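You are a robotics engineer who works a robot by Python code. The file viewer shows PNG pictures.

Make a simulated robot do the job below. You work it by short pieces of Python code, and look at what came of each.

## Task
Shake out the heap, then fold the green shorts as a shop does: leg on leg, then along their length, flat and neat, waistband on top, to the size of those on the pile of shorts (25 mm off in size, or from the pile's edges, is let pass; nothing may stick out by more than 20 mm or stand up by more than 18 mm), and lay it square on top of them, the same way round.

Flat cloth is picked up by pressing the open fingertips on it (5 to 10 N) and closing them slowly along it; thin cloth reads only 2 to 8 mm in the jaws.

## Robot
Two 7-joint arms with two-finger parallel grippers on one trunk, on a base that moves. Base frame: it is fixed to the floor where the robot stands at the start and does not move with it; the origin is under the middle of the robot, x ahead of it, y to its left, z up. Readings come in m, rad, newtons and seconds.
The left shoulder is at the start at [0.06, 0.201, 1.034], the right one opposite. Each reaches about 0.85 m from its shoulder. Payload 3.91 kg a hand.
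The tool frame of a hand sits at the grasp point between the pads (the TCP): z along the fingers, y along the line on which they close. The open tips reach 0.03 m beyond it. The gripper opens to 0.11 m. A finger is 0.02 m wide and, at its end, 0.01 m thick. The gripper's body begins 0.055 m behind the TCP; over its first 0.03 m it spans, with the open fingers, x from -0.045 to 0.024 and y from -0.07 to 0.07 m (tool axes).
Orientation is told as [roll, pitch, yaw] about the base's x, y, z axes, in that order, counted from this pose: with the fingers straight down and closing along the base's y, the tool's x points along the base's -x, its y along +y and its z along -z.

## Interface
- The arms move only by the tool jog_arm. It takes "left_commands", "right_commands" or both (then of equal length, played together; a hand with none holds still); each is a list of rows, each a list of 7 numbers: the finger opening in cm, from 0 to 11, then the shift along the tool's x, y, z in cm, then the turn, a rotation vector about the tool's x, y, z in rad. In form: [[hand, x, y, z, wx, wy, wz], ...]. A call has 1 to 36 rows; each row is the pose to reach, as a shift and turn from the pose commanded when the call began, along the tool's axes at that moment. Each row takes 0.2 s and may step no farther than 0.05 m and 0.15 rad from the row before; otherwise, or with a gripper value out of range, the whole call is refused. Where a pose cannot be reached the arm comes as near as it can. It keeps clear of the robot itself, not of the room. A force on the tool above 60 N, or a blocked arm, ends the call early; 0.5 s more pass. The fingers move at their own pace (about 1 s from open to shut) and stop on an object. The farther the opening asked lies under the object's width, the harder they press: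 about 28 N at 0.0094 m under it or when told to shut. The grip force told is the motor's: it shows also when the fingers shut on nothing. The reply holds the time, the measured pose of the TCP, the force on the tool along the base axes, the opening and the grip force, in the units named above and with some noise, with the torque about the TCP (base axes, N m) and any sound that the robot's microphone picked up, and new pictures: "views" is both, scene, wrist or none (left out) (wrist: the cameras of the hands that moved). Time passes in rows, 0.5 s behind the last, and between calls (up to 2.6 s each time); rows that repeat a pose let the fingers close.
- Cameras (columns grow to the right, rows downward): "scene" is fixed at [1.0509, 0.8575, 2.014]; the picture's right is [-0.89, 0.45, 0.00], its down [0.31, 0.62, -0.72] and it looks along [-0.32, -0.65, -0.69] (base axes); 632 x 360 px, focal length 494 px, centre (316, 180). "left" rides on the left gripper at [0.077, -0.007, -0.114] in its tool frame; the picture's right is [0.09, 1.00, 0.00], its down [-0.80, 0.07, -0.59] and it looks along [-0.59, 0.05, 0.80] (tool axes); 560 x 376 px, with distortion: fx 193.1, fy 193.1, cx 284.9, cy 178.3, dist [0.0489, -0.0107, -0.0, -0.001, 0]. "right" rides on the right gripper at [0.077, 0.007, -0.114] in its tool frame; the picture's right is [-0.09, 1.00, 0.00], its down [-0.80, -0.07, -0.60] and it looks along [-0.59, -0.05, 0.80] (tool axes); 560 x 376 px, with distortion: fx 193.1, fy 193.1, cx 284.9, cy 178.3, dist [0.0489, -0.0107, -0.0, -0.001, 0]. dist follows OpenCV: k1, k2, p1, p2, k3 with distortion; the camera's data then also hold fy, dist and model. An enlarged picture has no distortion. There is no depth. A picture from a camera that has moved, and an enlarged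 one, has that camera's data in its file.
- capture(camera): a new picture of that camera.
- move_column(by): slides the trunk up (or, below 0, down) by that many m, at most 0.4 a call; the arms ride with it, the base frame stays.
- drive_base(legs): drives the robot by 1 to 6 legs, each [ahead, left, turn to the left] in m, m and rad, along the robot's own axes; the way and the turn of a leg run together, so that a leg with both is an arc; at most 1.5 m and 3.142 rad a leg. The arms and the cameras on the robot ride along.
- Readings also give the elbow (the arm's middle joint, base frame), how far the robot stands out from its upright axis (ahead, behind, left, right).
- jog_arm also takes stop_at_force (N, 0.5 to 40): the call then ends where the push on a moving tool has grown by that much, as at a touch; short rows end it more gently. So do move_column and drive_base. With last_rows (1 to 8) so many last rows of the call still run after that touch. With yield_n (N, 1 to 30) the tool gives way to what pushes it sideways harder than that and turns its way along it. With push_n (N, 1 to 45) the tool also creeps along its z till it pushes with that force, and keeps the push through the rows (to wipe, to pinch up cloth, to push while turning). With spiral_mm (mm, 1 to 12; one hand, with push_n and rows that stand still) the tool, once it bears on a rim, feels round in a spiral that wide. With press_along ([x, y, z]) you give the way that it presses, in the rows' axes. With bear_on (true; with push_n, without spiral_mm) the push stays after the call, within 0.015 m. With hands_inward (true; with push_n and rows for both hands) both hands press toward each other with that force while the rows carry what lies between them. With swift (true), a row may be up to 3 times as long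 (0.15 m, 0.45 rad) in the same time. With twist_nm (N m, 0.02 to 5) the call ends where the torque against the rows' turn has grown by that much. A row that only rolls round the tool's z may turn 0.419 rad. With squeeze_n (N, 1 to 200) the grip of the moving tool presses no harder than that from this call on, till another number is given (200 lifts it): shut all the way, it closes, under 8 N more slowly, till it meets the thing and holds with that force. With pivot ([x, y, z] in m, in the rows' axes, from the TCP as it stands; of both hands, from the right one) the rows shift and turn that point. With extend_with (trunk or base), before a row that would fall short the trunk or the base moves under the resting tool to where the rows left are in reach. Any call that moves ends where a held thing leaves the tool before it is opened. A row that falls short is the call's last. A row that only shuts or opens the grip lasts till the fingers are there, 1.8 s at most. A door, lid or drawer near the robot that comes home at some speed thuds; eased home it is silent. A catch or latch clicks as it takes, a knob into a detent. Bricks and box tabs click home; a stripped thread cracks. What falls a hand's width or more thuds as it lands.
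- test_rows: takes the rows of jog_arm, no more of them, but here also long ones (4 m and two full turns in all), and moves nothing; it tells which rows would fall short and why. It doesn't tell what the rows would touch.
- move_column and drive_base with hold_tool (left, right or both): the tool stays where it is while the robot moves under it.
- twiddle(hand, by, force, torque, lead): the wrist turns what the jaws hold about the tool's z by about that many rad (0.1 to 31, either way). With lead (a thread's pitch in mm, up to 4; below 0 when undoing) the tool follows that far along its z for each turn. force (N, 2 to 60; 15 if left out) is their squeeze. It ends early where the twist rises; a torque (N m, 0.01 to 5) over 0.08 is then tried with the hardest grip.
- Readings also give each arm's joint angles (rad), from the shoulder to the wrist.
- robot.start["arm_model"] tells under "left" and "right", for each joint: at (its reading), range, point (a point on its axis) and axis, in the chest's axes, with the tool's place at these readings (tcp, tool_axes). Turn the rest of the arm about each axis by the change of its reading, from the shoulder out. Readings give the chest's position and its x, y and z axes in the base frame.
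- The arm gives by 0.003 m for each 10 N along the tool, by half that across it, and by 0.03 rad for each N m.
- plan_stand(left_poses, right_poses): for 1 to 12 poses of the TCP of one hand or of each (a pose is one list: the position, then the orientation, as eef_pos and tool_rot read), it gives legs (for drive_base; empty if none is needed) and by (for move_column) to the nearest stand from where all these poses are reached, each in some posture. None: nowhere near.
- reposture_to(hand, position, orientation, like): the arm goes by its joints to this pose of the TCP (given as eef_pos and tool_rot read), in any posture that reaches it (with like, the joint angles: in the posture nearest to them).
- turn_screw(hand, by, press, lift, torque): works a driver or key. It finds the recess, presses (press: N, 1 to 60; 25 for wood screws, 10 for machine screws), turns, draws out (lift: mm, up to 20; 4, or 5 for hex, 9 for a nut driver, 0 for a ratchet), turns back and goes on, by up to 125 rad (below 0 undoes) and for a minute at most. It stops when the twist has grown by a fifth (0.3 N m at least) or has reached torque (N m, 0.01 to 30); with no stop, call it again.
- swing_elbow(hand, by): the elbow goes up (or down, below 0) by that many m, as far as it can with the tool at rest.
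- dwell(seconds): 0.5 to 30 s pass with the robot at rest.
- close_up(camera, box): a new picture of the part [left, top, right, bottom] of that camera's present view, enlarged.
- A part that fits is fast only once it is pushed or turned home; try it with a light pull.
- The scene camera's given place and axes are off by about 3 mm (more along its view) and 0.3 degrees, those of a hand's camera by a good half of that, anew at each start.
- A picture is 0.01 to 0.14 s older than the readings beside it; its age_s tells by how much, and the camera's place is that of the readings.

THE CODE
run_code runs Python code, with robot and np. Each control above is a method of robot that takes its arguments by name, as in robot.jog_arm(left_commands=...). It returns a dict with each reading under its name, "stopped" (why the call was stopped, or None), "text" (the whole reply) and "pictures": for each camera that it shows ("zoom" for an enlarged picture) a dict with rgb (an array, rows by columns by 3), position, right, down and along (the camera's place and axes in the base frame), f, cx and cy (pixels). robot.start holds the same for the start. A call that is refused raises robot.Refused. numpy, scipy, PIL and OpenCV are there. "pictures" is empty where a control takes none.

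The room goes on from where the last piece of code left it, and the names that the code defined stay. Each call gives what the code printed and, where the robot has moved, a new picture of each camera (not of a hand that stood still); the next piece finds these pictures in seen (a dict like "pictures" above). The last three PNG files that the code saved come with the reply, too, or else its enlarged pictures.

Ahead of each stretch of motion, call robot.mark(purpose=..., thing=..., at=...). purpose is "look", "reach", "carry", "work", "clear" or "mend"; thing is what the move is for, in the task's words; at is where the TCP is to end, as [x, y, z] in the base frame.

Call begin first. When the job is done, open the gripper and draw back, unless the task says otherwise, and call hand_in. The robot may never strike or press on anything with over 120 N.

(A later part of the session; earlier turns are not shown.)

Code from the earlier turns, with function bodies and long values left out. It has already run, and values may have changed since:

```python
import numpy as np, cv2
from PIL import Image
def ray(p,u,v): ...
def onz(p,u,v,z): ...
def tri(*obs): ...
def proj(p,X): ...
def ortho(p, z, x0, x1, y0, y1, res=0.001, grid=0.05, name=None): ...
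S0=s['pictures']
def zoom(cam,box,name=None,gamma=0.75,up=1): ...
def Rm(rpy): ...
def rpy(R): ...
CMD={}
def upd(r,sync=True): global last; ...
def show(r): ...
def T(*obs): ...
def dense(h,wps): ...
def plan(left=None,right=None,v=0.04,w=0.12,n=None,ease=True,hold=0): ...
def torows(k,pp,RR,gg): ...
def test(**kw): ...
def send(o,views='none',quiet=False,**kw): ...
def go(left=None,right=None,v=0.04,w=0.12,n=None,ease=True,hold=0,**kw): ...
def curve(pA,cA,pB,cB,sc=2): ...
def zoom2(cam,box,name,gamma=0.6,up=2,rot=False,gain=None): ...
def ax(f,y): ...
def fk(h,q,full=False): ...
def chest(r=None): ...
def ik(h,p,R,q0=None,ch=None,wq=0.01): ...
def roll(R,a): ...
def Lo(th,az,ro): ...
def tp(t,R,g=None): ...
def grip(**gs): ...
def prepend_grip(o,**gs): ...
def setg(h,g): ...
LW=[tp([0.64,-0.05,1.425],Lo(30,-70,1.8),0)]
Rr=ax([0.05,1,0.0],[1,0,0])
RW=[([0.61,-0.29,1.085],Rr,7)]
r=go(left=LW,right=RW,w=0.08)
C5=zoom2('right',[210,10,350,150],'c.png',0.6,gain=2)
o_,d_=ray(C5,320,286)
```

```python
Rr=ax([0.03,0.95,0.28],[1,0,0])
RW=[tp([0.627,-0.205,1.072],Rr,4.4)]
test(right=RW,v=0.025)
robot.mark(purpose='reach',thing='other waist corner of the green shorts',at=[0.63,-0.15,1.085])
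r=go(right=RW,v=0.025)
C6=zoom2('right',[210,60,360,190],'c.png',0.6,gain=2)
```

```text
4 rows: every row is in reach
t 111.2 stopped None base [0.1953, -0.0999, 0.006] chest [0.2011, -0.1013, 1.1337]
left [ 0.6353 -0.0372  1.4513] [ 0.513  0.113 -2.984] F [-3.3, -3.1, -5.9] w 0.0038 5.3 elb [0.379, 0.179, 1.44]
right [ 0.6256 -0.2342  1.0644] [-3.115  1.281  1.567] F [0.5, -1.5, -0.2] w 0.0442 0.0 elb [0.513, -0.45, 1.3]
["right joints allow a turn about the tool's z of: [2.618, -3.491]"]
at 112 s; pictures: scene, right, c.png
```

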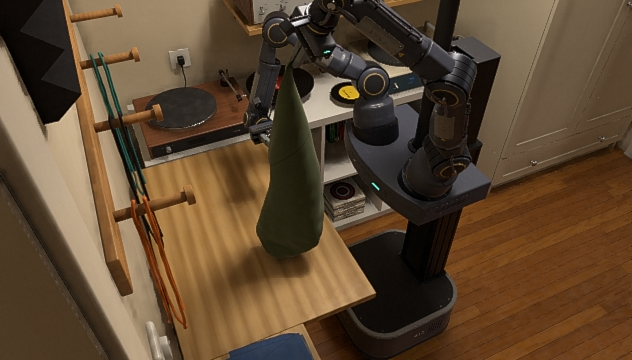

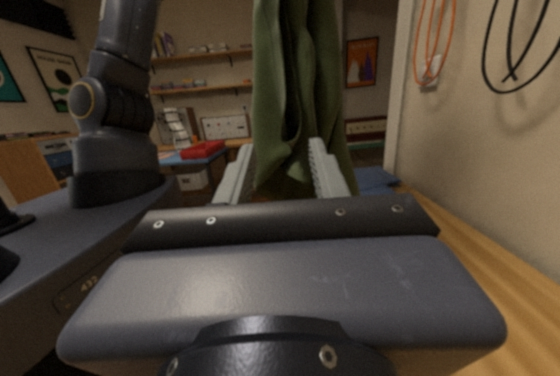

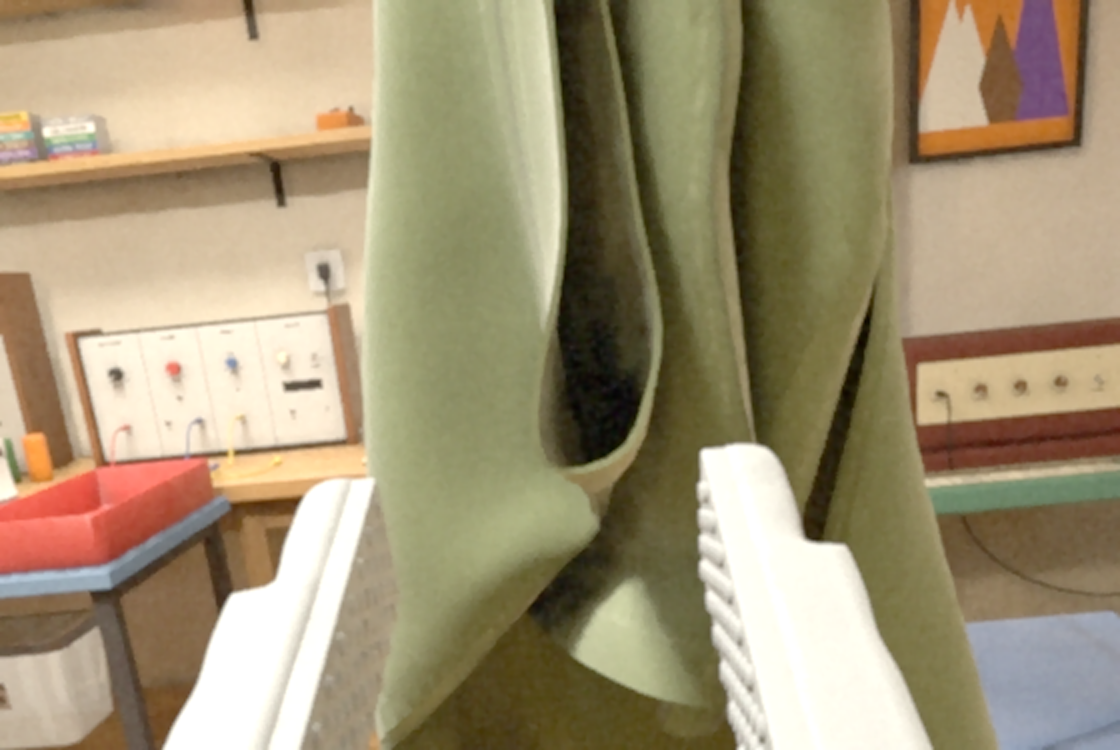

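```python
print('corner',T((C5,640,572),(C6,580,472)))
print('right bulge',T((C5,703,440),(C6,660,320)))
print('band root',T((C5,640,592),(C6,598,528)))
print('hem corner',T((C5,730,742),(C6,705,705)),'lobe',T((C5,452,745),(C6,385,745)))
o_,d_=ray(C6,290,236)
for t in np.arange(0.16,0.28,0.02): X=o_+t*d_; print(X.round(3),np.linalg.norm(X-[0.64,-0.05,1.425]).round(3))
```

```text
corner (array([ 0.6306, -0.1331,  1.0679]), [0.0, 0.0])
right bulge (array([ 0.6495, -0.121 ,  1.0954]), [0.0003, 0.0003])
band root (array([ 0.6339, -0.0884,  1.0463]), [0.0004, 0.0004])
hem corner (array([ 0.655 , -0.1219,  1.0102]), [0.0002, 0.0002]) lobe (array([ 0.5594, -0.0168,  0.9649]), [0.0005, 0.0005])
[ 0.63  -0.208  1.08 ] 0.379
[ 0.63  -0.188  1.077] 0.375
[ 0.63  -0.168  1.074] 0.371
[ 0.631 -0.148  1.07 ] 0.368
[ 0.631 -0.129  1.067] 0.366
[ 0.631 -0.109  1.064] 0.366
[ 0.631 -0.089  1.061] 0.366
at 112 s; pictures: none, as the robot has not moved
```

```python
def append_grip(o,**gs):
    for h in list(o):
        rows,end=o[h];g=float(gs.get(h,end[2]))
        rows.append([g]+rows[-1][1:]);o[h]=(rows,(end[0],end[1],g))
    return o
RW=[tp([0.635,-0.098,1.082],Rr,4.2)]
r=go(right=RW,v=0.025,views='wrist')
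C7=zoom2('right',[210,60,360,190],'b.png',0.6,gain=2)
r=grip(right=0)
C8=zoom2('right',[210,60,360,190],'c.png',0.6,gain=2)
```

```text
t 114.0 stopped None base [0.1953, -0.0999, 0.006] chest [0.2012, -0.1009, 1.1337]
left [ 0.6354 -0.0367  1.4513] [ 0.513  0.113 -2.984] F [-3.1, -3.0, -5.9] w 0.0038 5.9 elb [0.379, 0.179, 1.44]
right [ 0.6338 -0.1264  1.0743] [-3.114  1.279  1.571] F [0.1, -1.5, -0.3] w 0.0413 0.1 elb [0.533, -0.406, 1.303]
["right joints allow a turn about the tool's z of: [2.618, -3.316]"]
t 116.0 stopped None base [0.1953, -0.0999, 0.006] chest [0.2012, -0.1009, 1.1337]
left [ 0.6354 -0.0367  1.4513] [ 0.513  0.113 -2.984] F [-3.2, -3.1, -5.9] w 0.0038 5.4 elb [0.379, 0.179, 1.44]
right [ 0.634  -0.1269  1.074 ] [-3.11   1.279  1.574] F [0.0, -1.7, -0.3] w 0.0025 26.8 elb [0.533, -0.406, 1.303]
["right joints allow a turn about the tool's z of: [2.618, -3.316]"]
at 117 s; pictures: scene, right, b.png, c.png
```

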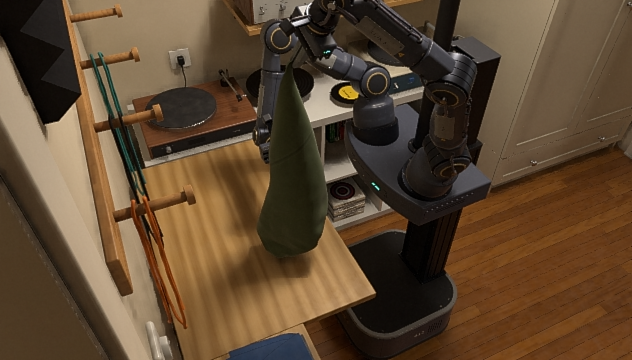

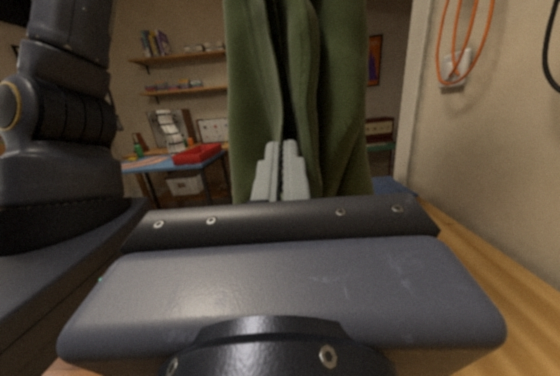

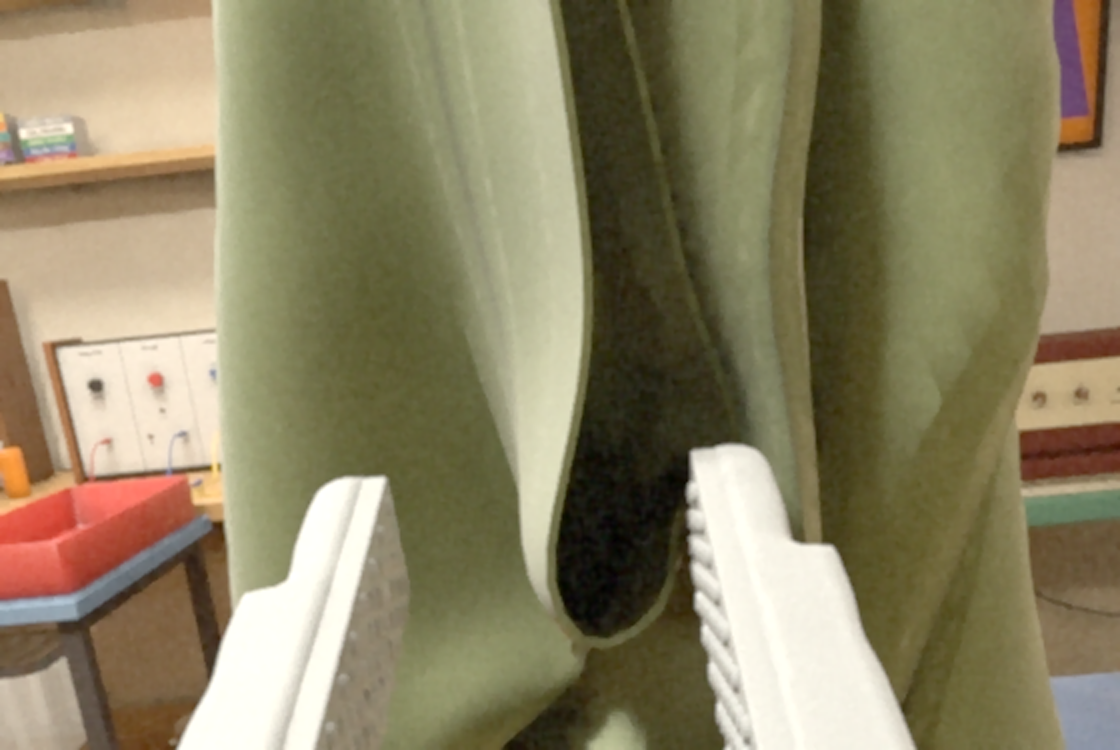

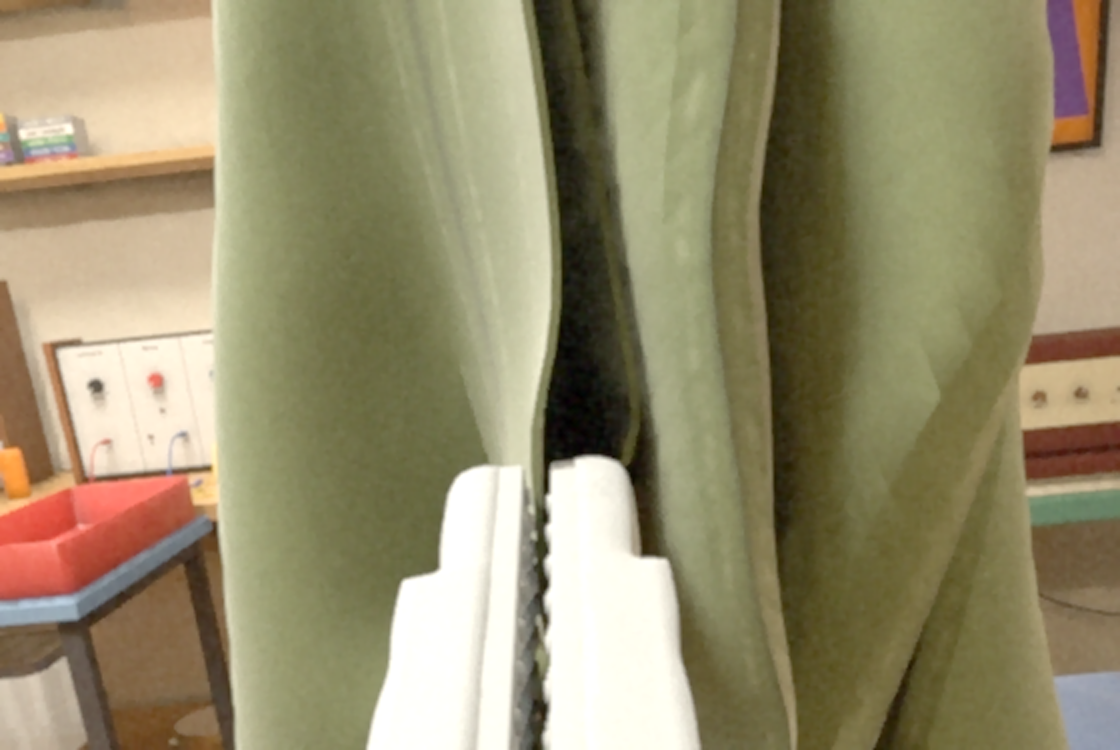

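```python
o_,d_=ray(C7,295,321)
for y in (-0.13,-0.12,-0.11,-0.10,-0.09): print((o_+d_*(y-o_[1])/d_[1]).round(4))
C9=zoom2('right',[255,115,325,200],'c.png',0.6,gain=3)
```

```text
[ 0.6374 -0.13    1.0747]
[ 0.6374 -0.12    1.0716]
[ 0.6374 -0.11    1.0684]
[ 0.6375 -0.1     1.0652]
[ 0.6375 -0.09    1.062 ]
at 120 s; pictures: c.png
```

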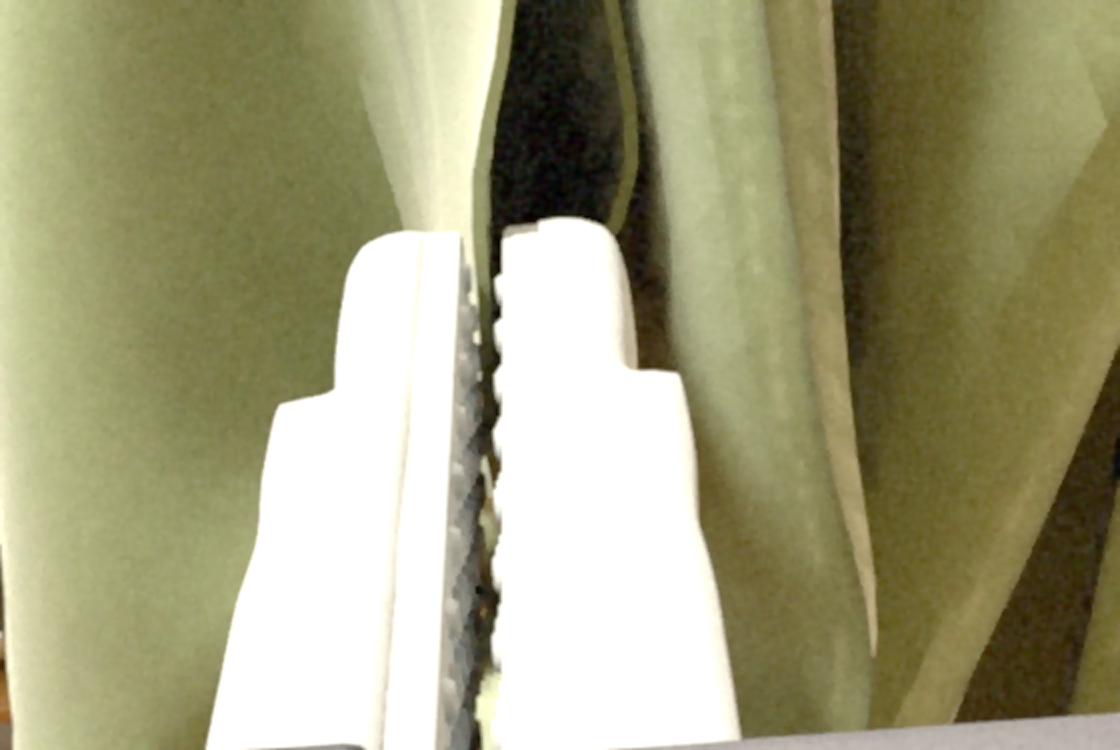

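```python
robot.mark(purpose='mend',thing='grip on the waist corner of the green shorts',at=[0.639,-0.122,1.073])
setg('right',4.4)
RW=[tp([0.637,-0.135,1.062],Rr,4.6),tp([0.638,-0.125,1.048],Rr,4.6),tp([0.639,-0.097,1.056],Rr,4.6),tp([0.639,-0.094,1.080],Rr,4.6)]
r=send(prepend_grip(plan(right=RW,v=0.015)),views='wrist')
C7=zoom2('right',[210,80,360,200],'b.png',0.6,gain=2)
```

```text
t 123.1 stopped None base [0.1953, -0.0999, 0.006] chest [0.2011, -0.1009, 1.134]
left [ 0.6353 -0.0367  1.4513] [ 0.513  0.113 -2.984] F [-3.1, -3.2, -5.9] w 0.0038 4.7 elb [0.379, 0.179, 1.44]
right [ 0.6376 -0.1225  1.0721] [-3.101  1.281  1.581] F [-0.2, -1.6, -0.5] w 0.0444 0.1 elb [0.536, -0.403, 1.3]
["right joints allow a turn about the tool's z of: [2.618, -3.316]"]
at 124 s; pictures: scene, right, b.png
```

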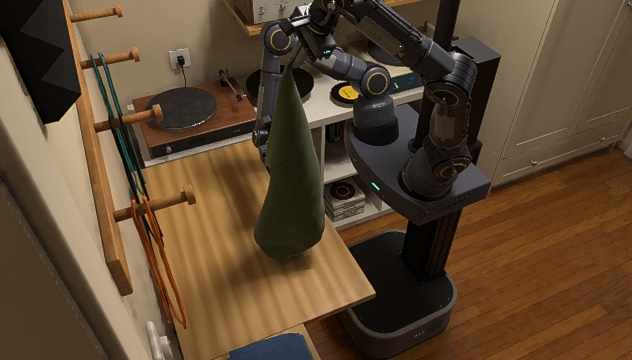

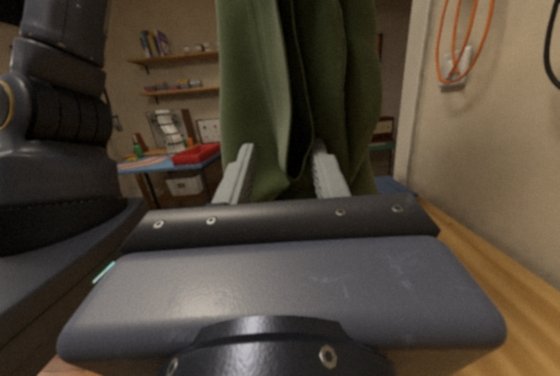

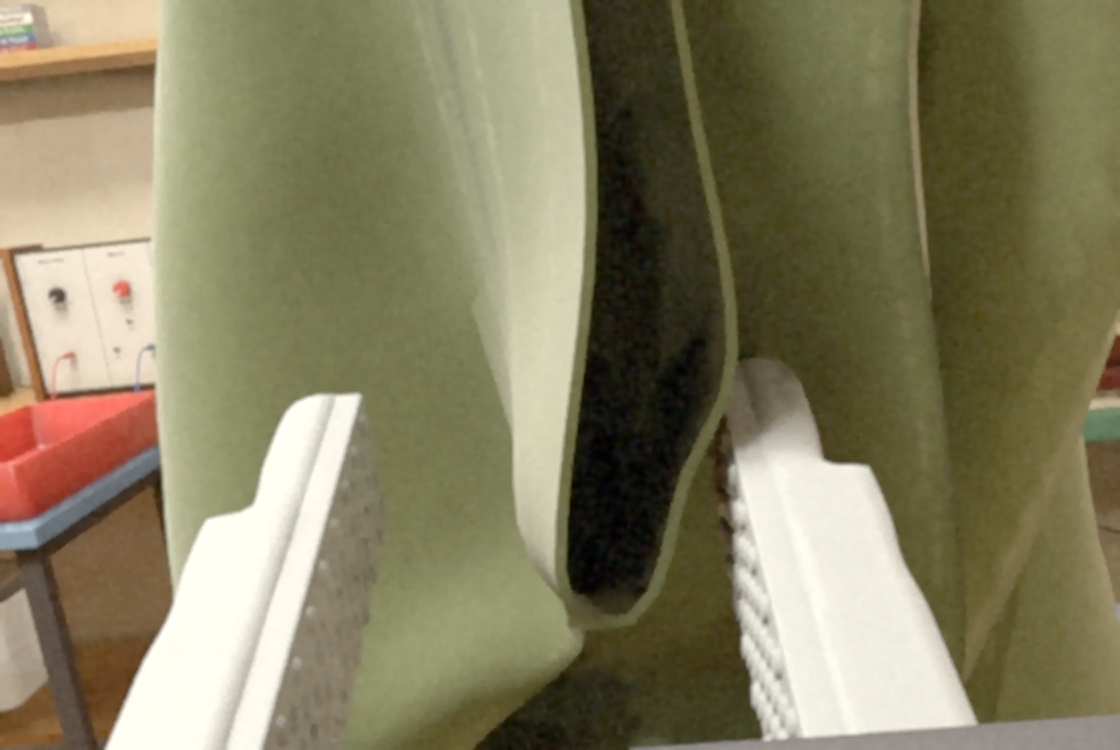

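```python
o=append_grip(plan(right=[tp([0.640,-0.089,1.081],Rr,4.0)],n=1),right=0)
r=send(o)
C9=zoom2('right',[245,105,335,200],'c.png',0.6,gain=3)
```

```text
t 127.8 stopped None base [0.1954, -0.0999, 0.006] chest [0.2012, -0.1009, 1.134]
left [ 0.6354 -0.0367  1.4513] [ 0.513  0.113 -2.984] F [-3.0, -3.1, -5.9] w 0.0038 4.8 elb [0.379, 0.179, 1.44]
right [ 0.6386 -0.1178  1.0734] [-3.109  1.281  1.574] F [0.2, -1.4, -0.2] w 0.0034 27.3 elb [0.536, -0.401, 1.3]
["right joints allow a turn about the tool's z of: [2.618, -3.316]"]
at 128 s; pictures: scene, right, c.png
```

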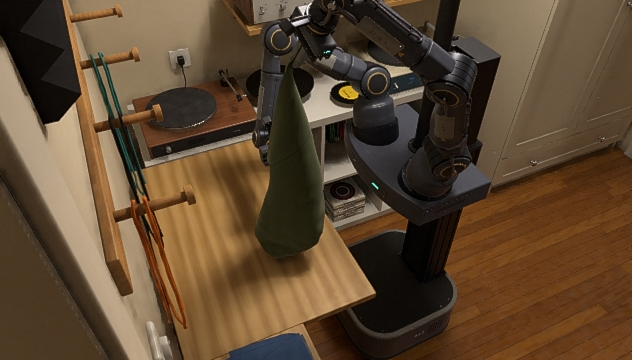

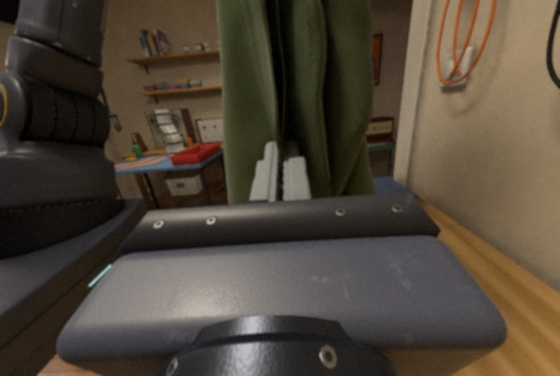

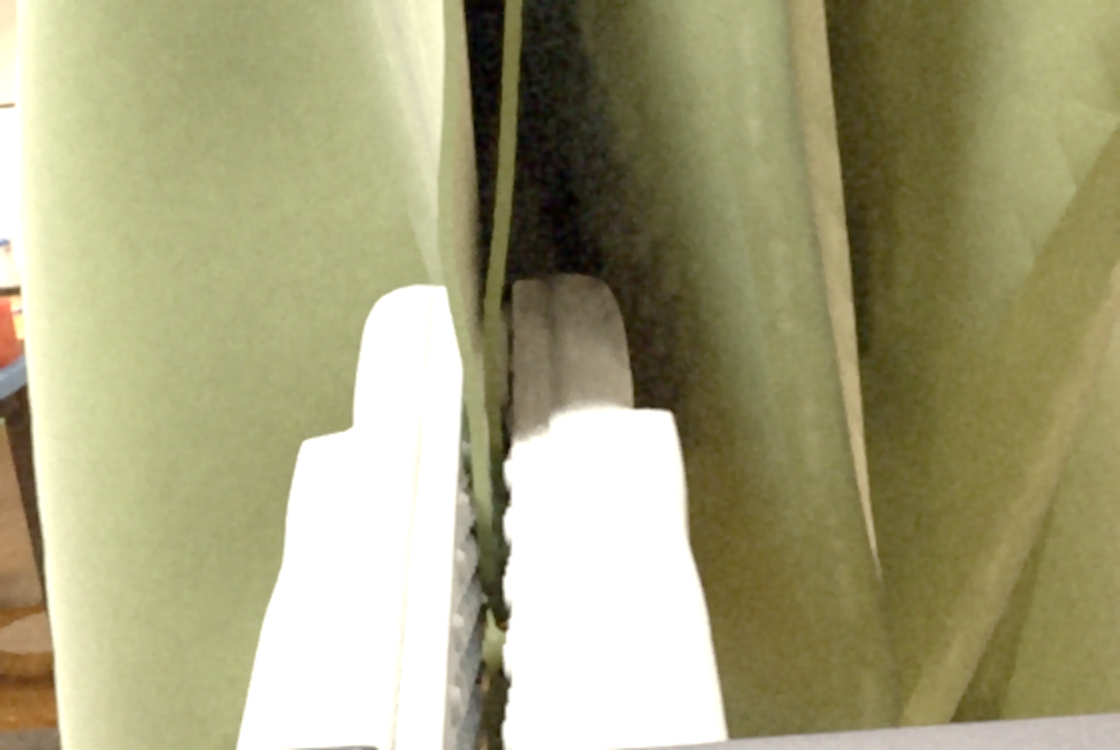

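```python
LW=[tp([0.65,-0.02,1.42],Lo(45,-75,1.0),0),tp([0.67,0.02,1.39],Lo(65,-78,0.4),0),tp([0.69,0.04,1.36],Lo(80,-75,0),0)]
RW=[tp([0.65,-0.19,1.135],ax([0.03,0.97,-0.2],[1,0,0]),0),tp([0.67,-0.285,1.255],ax([0.15,0.7,-0.7],[1,0,0]),0),tp([0.69,-0.295,1.36],ax([0.35,0.4,-0.85],[1,0,0]),0)]
test(left=LW,right=RW,w=0.11)
robot.mark(purpose='work',thing='green shorts: spread by the waistband',at=list(RW[-1][0]))
r=go(left=LW,right=RW,w=0.11,hold=2)
print(r['left_joint angles'],r['right_joint angles'])
A5=zoom2('scene',[200,30,380,240],'a.png',0.6,gain=2.5)
```

```text
19 rows: every row is in reach
t 135.9 stopped None base [0.1953, -0.0999, 0.006] chest [0.2006, -0.1007, 1.1332]
left [0.682  0.0674 1.366 ] [ 0.025 -1.393 -1.33 ] F [-3.3, -2.6, -1.3] w 0.0036 5.0 elb [0.317, 0.24, 1.436]
right [ 0.6788 -0.3072  1.3852] [ 0.356  0.447 -1.569] F [0.3, 0.8, -2.5] w 0.0032 27.9 elb [0.311, -0.395, 1.454]
["left joints allow a turn about the tool's z of: [1.396, -4.538]", "right joints allow a turn about the tool's z of: [1.222, -4.712]"]
[0.433, 0.192, 0.332, 1.463, 0.998, 1.361, -1.648] [-0.412, 0.171, -0.297, 1.091, 0.096, 1.522, 1.726]
at 136 s; pictures: scene, right, left, a.png
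```

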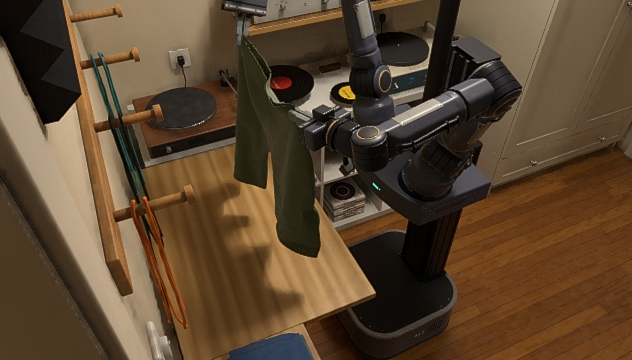

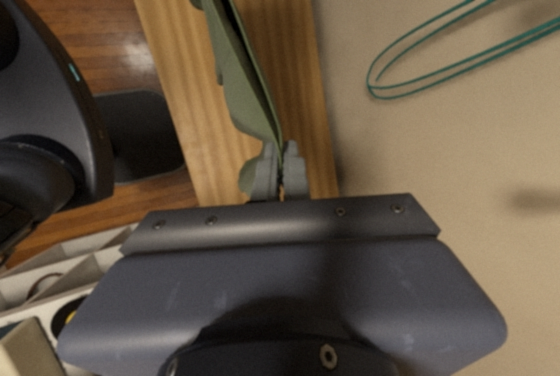

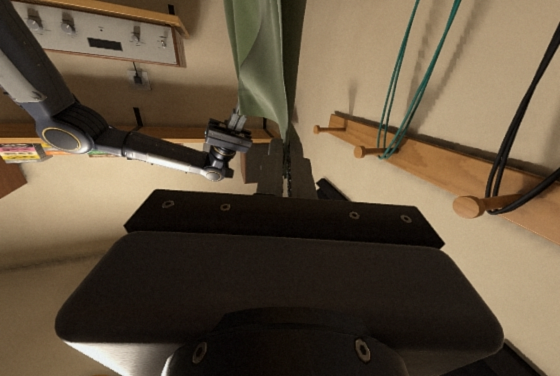

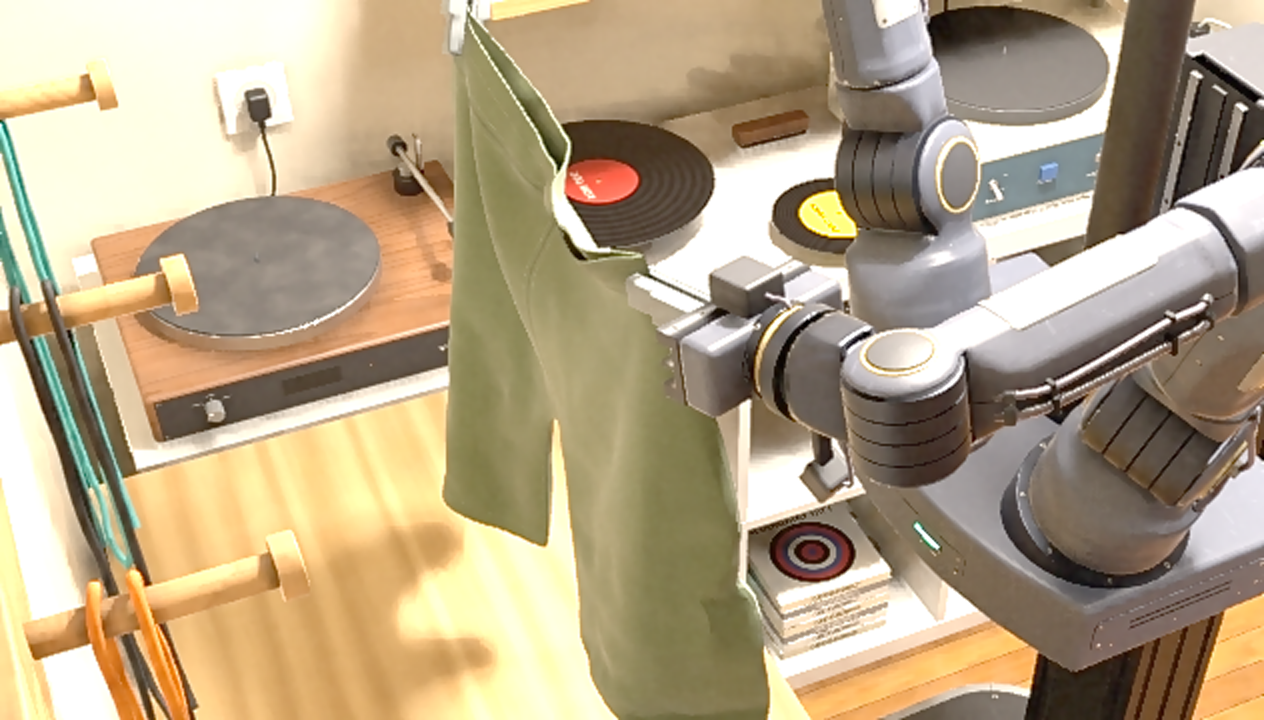

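```python
robot.mark(purpose='work',thing='green shorts: shake out',at=[0.68,-0.31,1.37])
pl,Rl,_=CMD['left'];pr,Rr,_=CMD['right']
r=go(left=[(pl+[0,0.007,-0.015],Rl,0)],right=[(pr+[0,-0.005,-0.015],Rr,0)],n=2,hold=2,squeeze_n=200)
A5=zoom2('scene',[220,30,340,130],'a.png',0.6,gain=2.5)
A6=zoom2('scene',[260,170,340,265],'b.png',0.6,gain=2.5)
```

```text
t 138.4 stopped None base [0.1953, -0.0999, 0.006] chest [0.2006, -0.1007, 1.1332]
left [0.6821 0.0742 1.3516] [ 0.026 -1.393 -1.33 ] F [-2.8, -2.7, -0.9] w 0.0036 5.3 elb [0.319, 0.242, 1.434]
right [ 0.6795 -0.3126  1.3709] [ 0.356  0.447 -1.569] F [0.3, 1.1, -2.6] w 0.0032 28.1 elb [0.307, -0.398, 1.454]
["left joints allow a turn about the tool's z of: [1.222, -4.712]", "right joints allow a turn about the tool's z of: [1.396, -4.712]"]
at 140 s; pictures: scene, right, left, a.png, b.png
```

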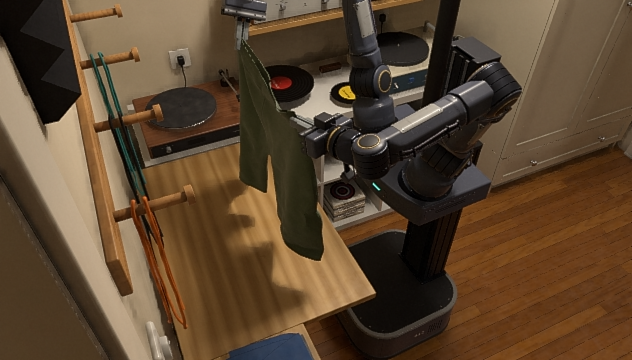

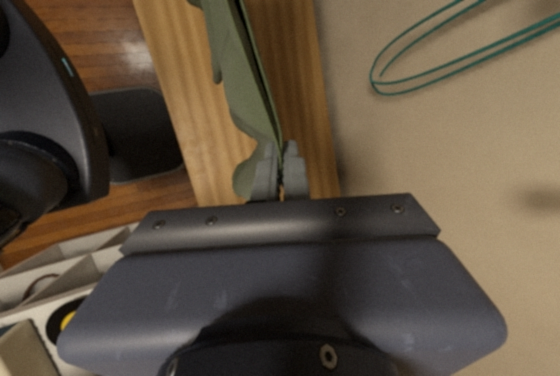

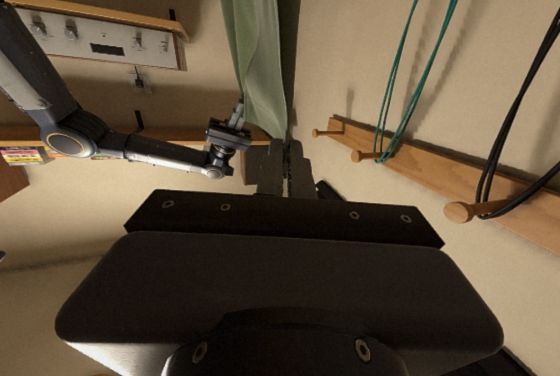

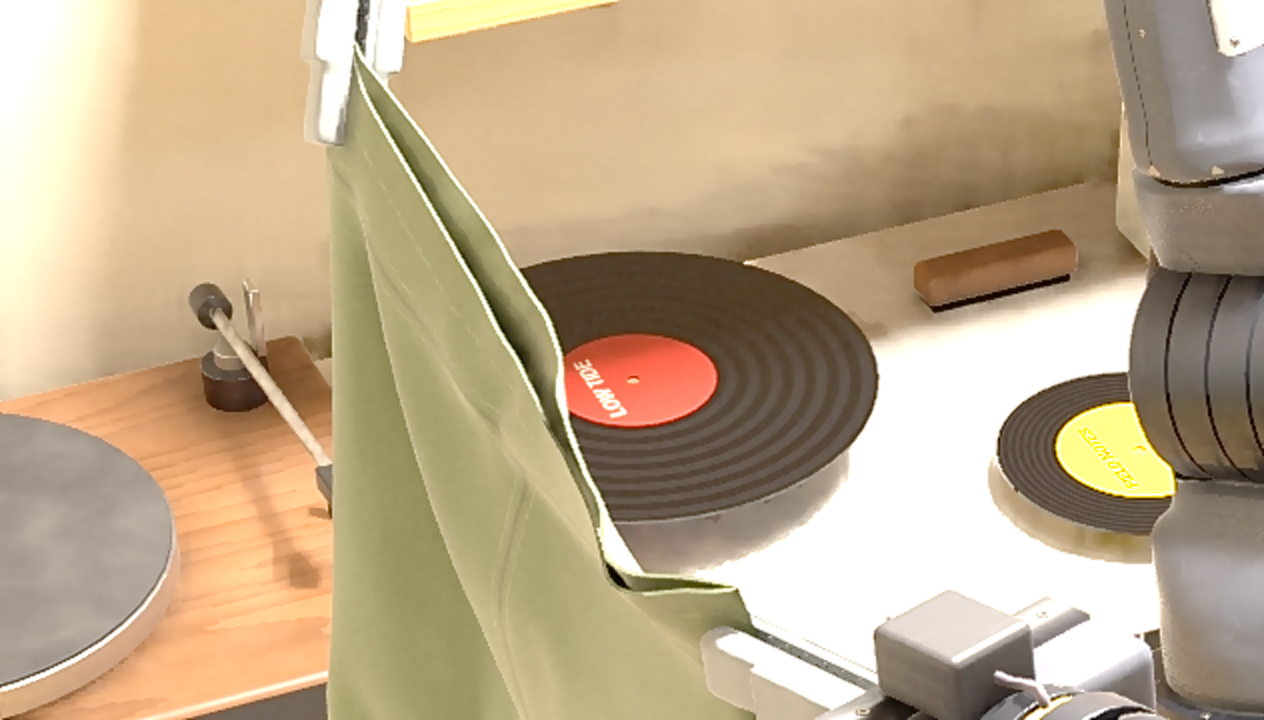

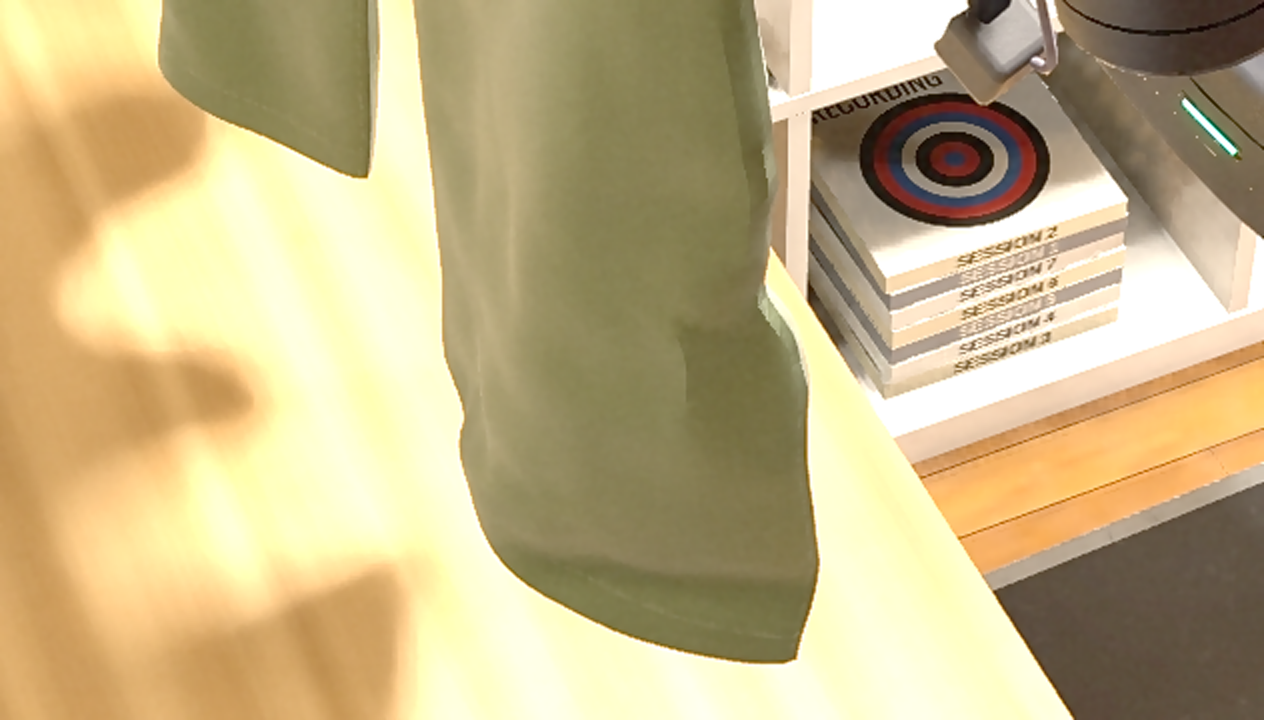

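```python
def both(offs,dl=None,dr=None):
    o={}
    for h,sg in (('left',1),('right',-1)):
        p,R,g=CMD[h];pp=[p+np.array([a[0],sg*a[1],a[2]]) for a in offs]
        o[h]=(torows(h,pp,[R]*len(pp),[g]*len(pp)),(pp[-1],R,g))
    return o
e=0.004
U=[0.04,e,0.055];D=[-0.03,e,-0.055];Z=[0,e,0]
offs=[Z,U,U,D,D,U,U,D,D,U,U,D,D,Z,Z]
o=both(offs)
print(robot.test_rows(left_commands=o['left'][0],right_commands=o['right'][0])['text'])
r=send(o,swift=True)
```

```text
every row is in reach
t 148.7 stopped None base [0.1953, -0.1, 0.006] chest [0.2, -0.1009, 1.1334]
left [0.6814 0.0778 1.3517] [ 0.031 -1.393 -1.335] F [-3.0, -3.9, -1.3] w 0.0036 4.9 elb [0.32, 0.243, 1.434]
right [ 0.6775 -0.3168  1.3713] [ 0.36   0.443 -1.566] F [0.7, 1.9, -2.3] w 0.0034 27.5 elb [0.306, -0.396, 1.455]
["left joints allow a turn about the tool's z of: [1.222, -4.712]", "right joints allow a turn about the tool's z of: [1.396, -4.712]"]
at 149 s; pictures: scene, right, left
```

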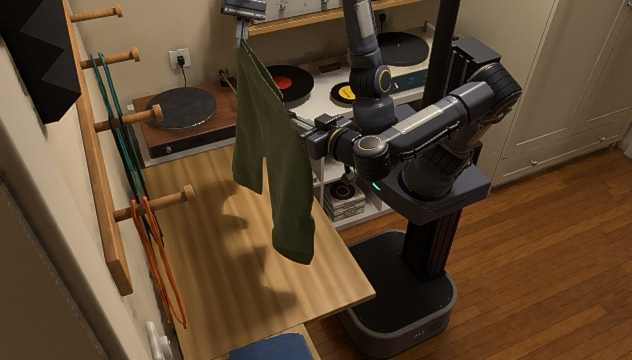

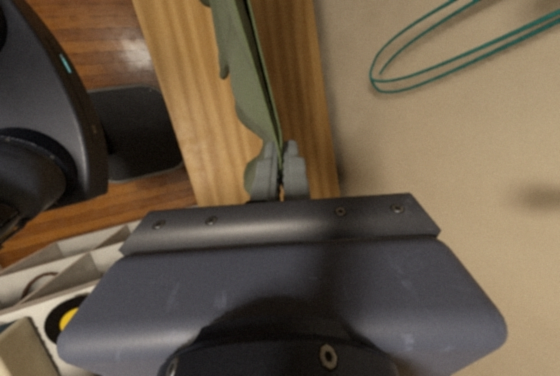

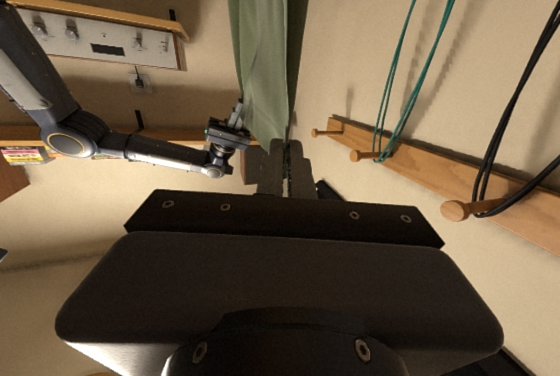

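```python
S6=dict(seen)
A5=zoom2('scene',[200,30,380,270],'a.png',0.6,gain=2.5)
A6=zoom2('scene',[260,170,340,265],'b.png',0.6,gain=2.5)
Lz=robot.capture(camera='left')['pictures']['left']
Image.fromarray(cv2.resize(Lz['rgb'],None,fx=2,fy=2)).save('c.png')
```

```text
at 153 s; pictures: a.png, b.png, c.png
```

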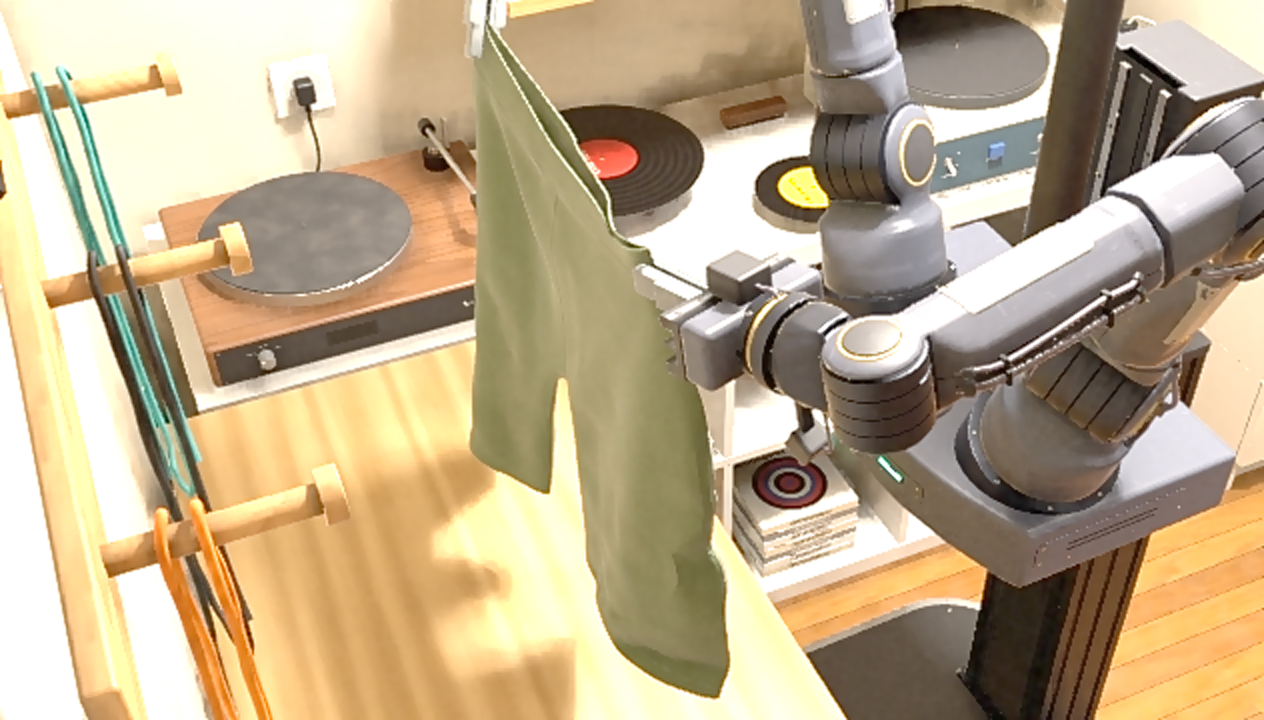

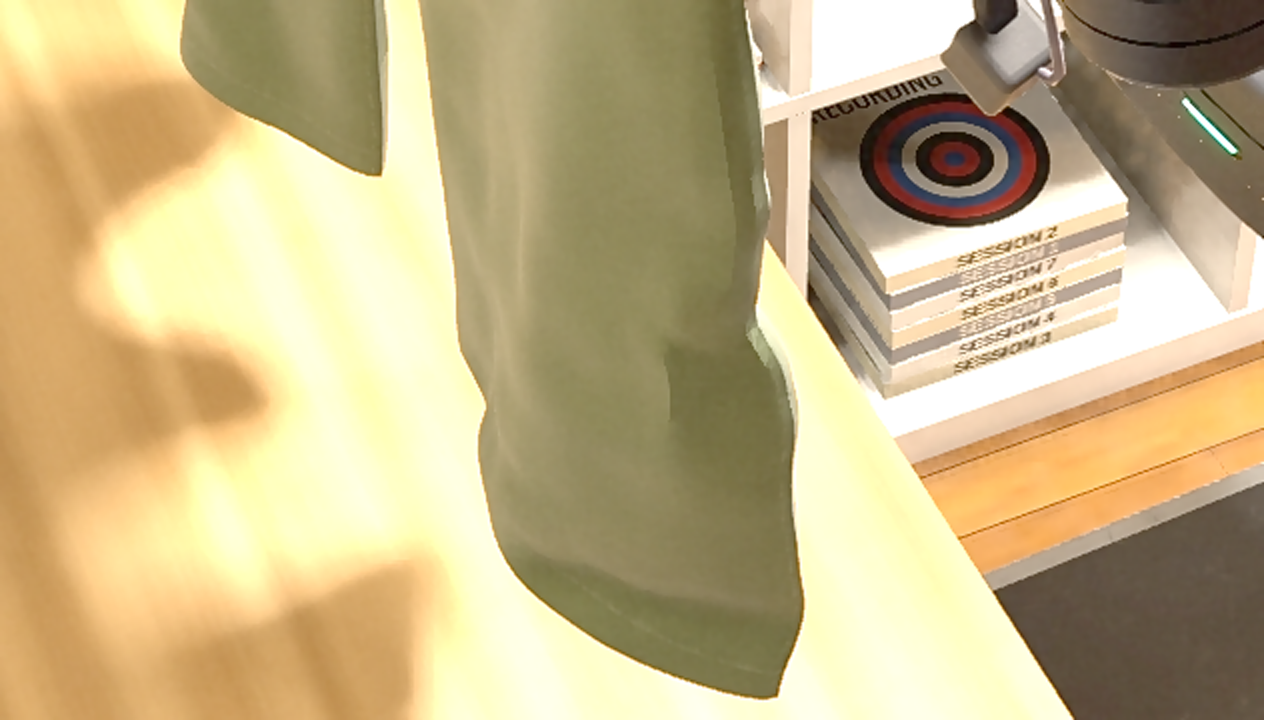

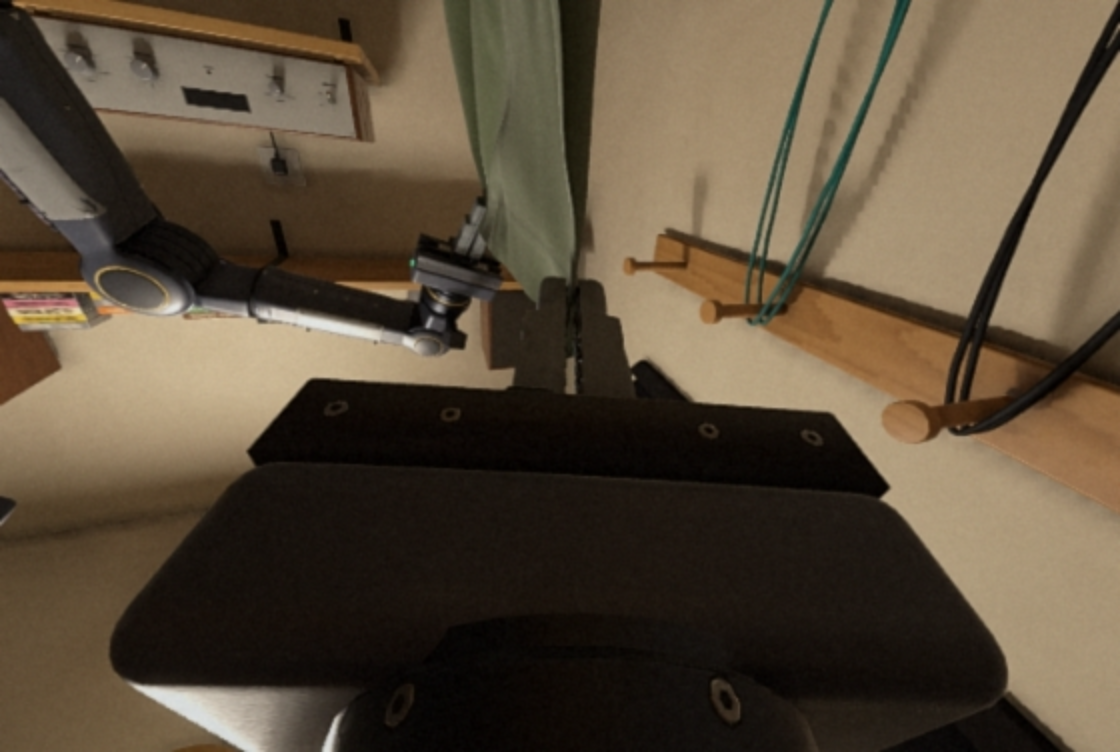

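```python
print('pegs',tri((Lz,454,210.5),(S0['scene'],160,113)),tri((Lz,354,156),(S0['scene'],136,54)))
def onx(p,u,v,x):
    o,d=ray(p,u,v);return (o+d*(x-o[0])/d[0]).round(3)
for nm,u,v in (('Rout',472,450),('Rin',548,492),('crotch',562,378),('Lin',615,645),('Lout',720,697)):
    print(nm,[onx(A5,u/2,v/2,x) for x in (0.66,0.69)])
print('green band bottom',tri((S6['right'],372,82),(S0['scene'],143,167)))
```

```text
pegs (array([0.97217329, 0.03233317, 1.45189752]), [0.0009, 0.0009]) (array([ 0.96514298, -0.21456553,  1.4527752 ]), [0.0003, 0.0003])
Rout [array([ 0.66 , -0.7  ,  0.517]), array([ 0.69 , -0.58 ,  0.632])]
Rin [array([ 0.66 , -0.362,  0.735]), array([ 0.69 , -0.268,  0.833])]
crotch [array([ 0.66 , -0.272,  0.987]), array([ 0.69 , -0.185,  1.066])]
Lin [array([ 0.66 , -0.171,  0.654]), array([ 0.69 , -0.092,  0.759])]
Lout [array([0.66 , 0.098, 0.875]), array([0.69 , 0.156, 0.962])]
green band bottom (array([ 1.01199416, -0.2281077 ,  1.10710568]), [0.0188, 0.0188])
at 153 s; pictures: none, as the robot has not moved
```

```python
def dirv(az,el): 
    az,el=np.radians([az,el]);return np.array([np.cos(el)*np.cos(az),np.cos(el)*np.sin(az),np.sin(el)])
def tip(h):
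    p,R,g=CMD[h];return p+0.03*R[:,2]
print(tip('left'),tip('right'))
yl,yr=0.046,-0.303
path=[(0.82,1.285),(0.94,1.238),(0.88,1.185),(0.78,1.08),(0.66,0.955),(0.57,0.862),(0.502,0.797)]
fl=[(-62,-12),(-50,-15),(-55,-18),(-68,-22),(-80,-28),(-88,-34),(-92,-36)]
fr=[(28,-50),(20,-42),(22,-42),(30,-44),(42,-46),(52,-45),(58,-42)]
na=[0,0,5,15,35,65,90]
LW=[tp([x,yl,z],ax(dirv(*a),dirv(0,n)),0) for (x,z),a,n in zip(path,fl,na)]
RW=[tp([x,yr,z],ax(dirv(*a),dirv(0,max(n,35))),0) for (x,z),a,n in zip(path,fr,na)]
test(left=LW,right=RW,v=0.04,w=0.13)
for h,W in (('left',LW),('right',RW)):
    q=None
    for w_ in W:
        q,e,pts=ik(h,w_[0],w_[1],q);print(h,q.round(2),round(e,3),pts[3].round(2),pts[5].round(2))
print('LED',tri((S6['scene'],376,186),(S6['right'],72,62)))
```

```text
[0.69  0.051 1.345] [ 0.69  -0.304  1.345]
27 rows: right hand would fall short: row 25, 26, 27 (row 25: the arm would meet the robot's body; short by 0.012 m and 0.052 rad; the last pose is in reach with the trunk moved by -0.1 m; with extend_with the robot looks for a place from which the rows are in reach)
left [ 0.34  0.48  0.29  1.3   0.95  1.04 -1.8 ] 0.0 [0.41 0.25 1.4 ] [0.71 0.25 1.33]
left [ 0.2   0.76  0.2   0.98  0.87  0.83 -1.76] 0.0 [0.49 0.23 1.35] [0.79 0.22 1.3 ]
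left [ 0.31  0.67  0.26  1.26  0.9   0.83 -2.05] 0.0 [0.46 0.25 1.36] [0.75 0.23 1.26]
left [ 0.49  0.68  0.31  1.55  0.86  0.93 -2.46] 0.0 [0.45 0.28 1.35] [0.7  0.25 1.17]
left [ 0.68  0.78  0.35  1.82  0.66  0.85 -2.97] 0.0 [0.44 0.32 1.31] [0.62 0.25 1.07]
left [ 1.14  1.1   0.77  1.96 -0.24  0.63 -2.97] 0.0 [0.38 0.41 1.19] [0.56 0.24 0.99]
left [ 1.56  1.61  1.09  2.02 -1.19  0.97 -2.97] 0.0 [0.26 0.41 1.  ] [0.51 0.24 0.94]
right [-0.33  0.37 -0.34  1.15  0.13  1.04  1.38] 0.0 [ 0.38 -0.37  1.44] [ 0.69 -0.37  1.47]
right [-0.2   0.67 -0.28  0.92  0.21  0.8   1.32] 0.0 [ 0.46 -0.35  1.4 ] [ 0.78 -0.36  1.4 ]
right [-0.17  0.49 -0.23  1.34  0.25  0.56  1.21] 0.0 [ 0.42 -0.38  1.42] [ 0.72 -0.37  1.34]
right [0.17 0.38 0.07 1.82 0.48 0.32 0.82] 0.0 [ 0.38 -0.43  1.42] [ 0.63 -0.39  1.24]
right [0.96 0.58 0.72 2.18 0.37 0.07 0.54] 0.0 [ 0.36 -0.54  1.35] [ 0.54 -0.41  1.12]
right [ 1.28  0.89  0.72  2.29 -0.01 -0.01  0.17] 0.0 [ 0.33 -0.61  1.25] [ 0.47 -0.43  1.03]
right [ 1.51  1.13  0.62  2.26 -0.42  0.05 -0.26] 0.0 [ 0.28 -0.64  1.17] [ 0.41 -0.45  0.95]
LED (array([ 0.39114764, -0.04335157,  0.9363198 ]), [0.0004, 0.0004])
at 156 s; pictures: scene
```

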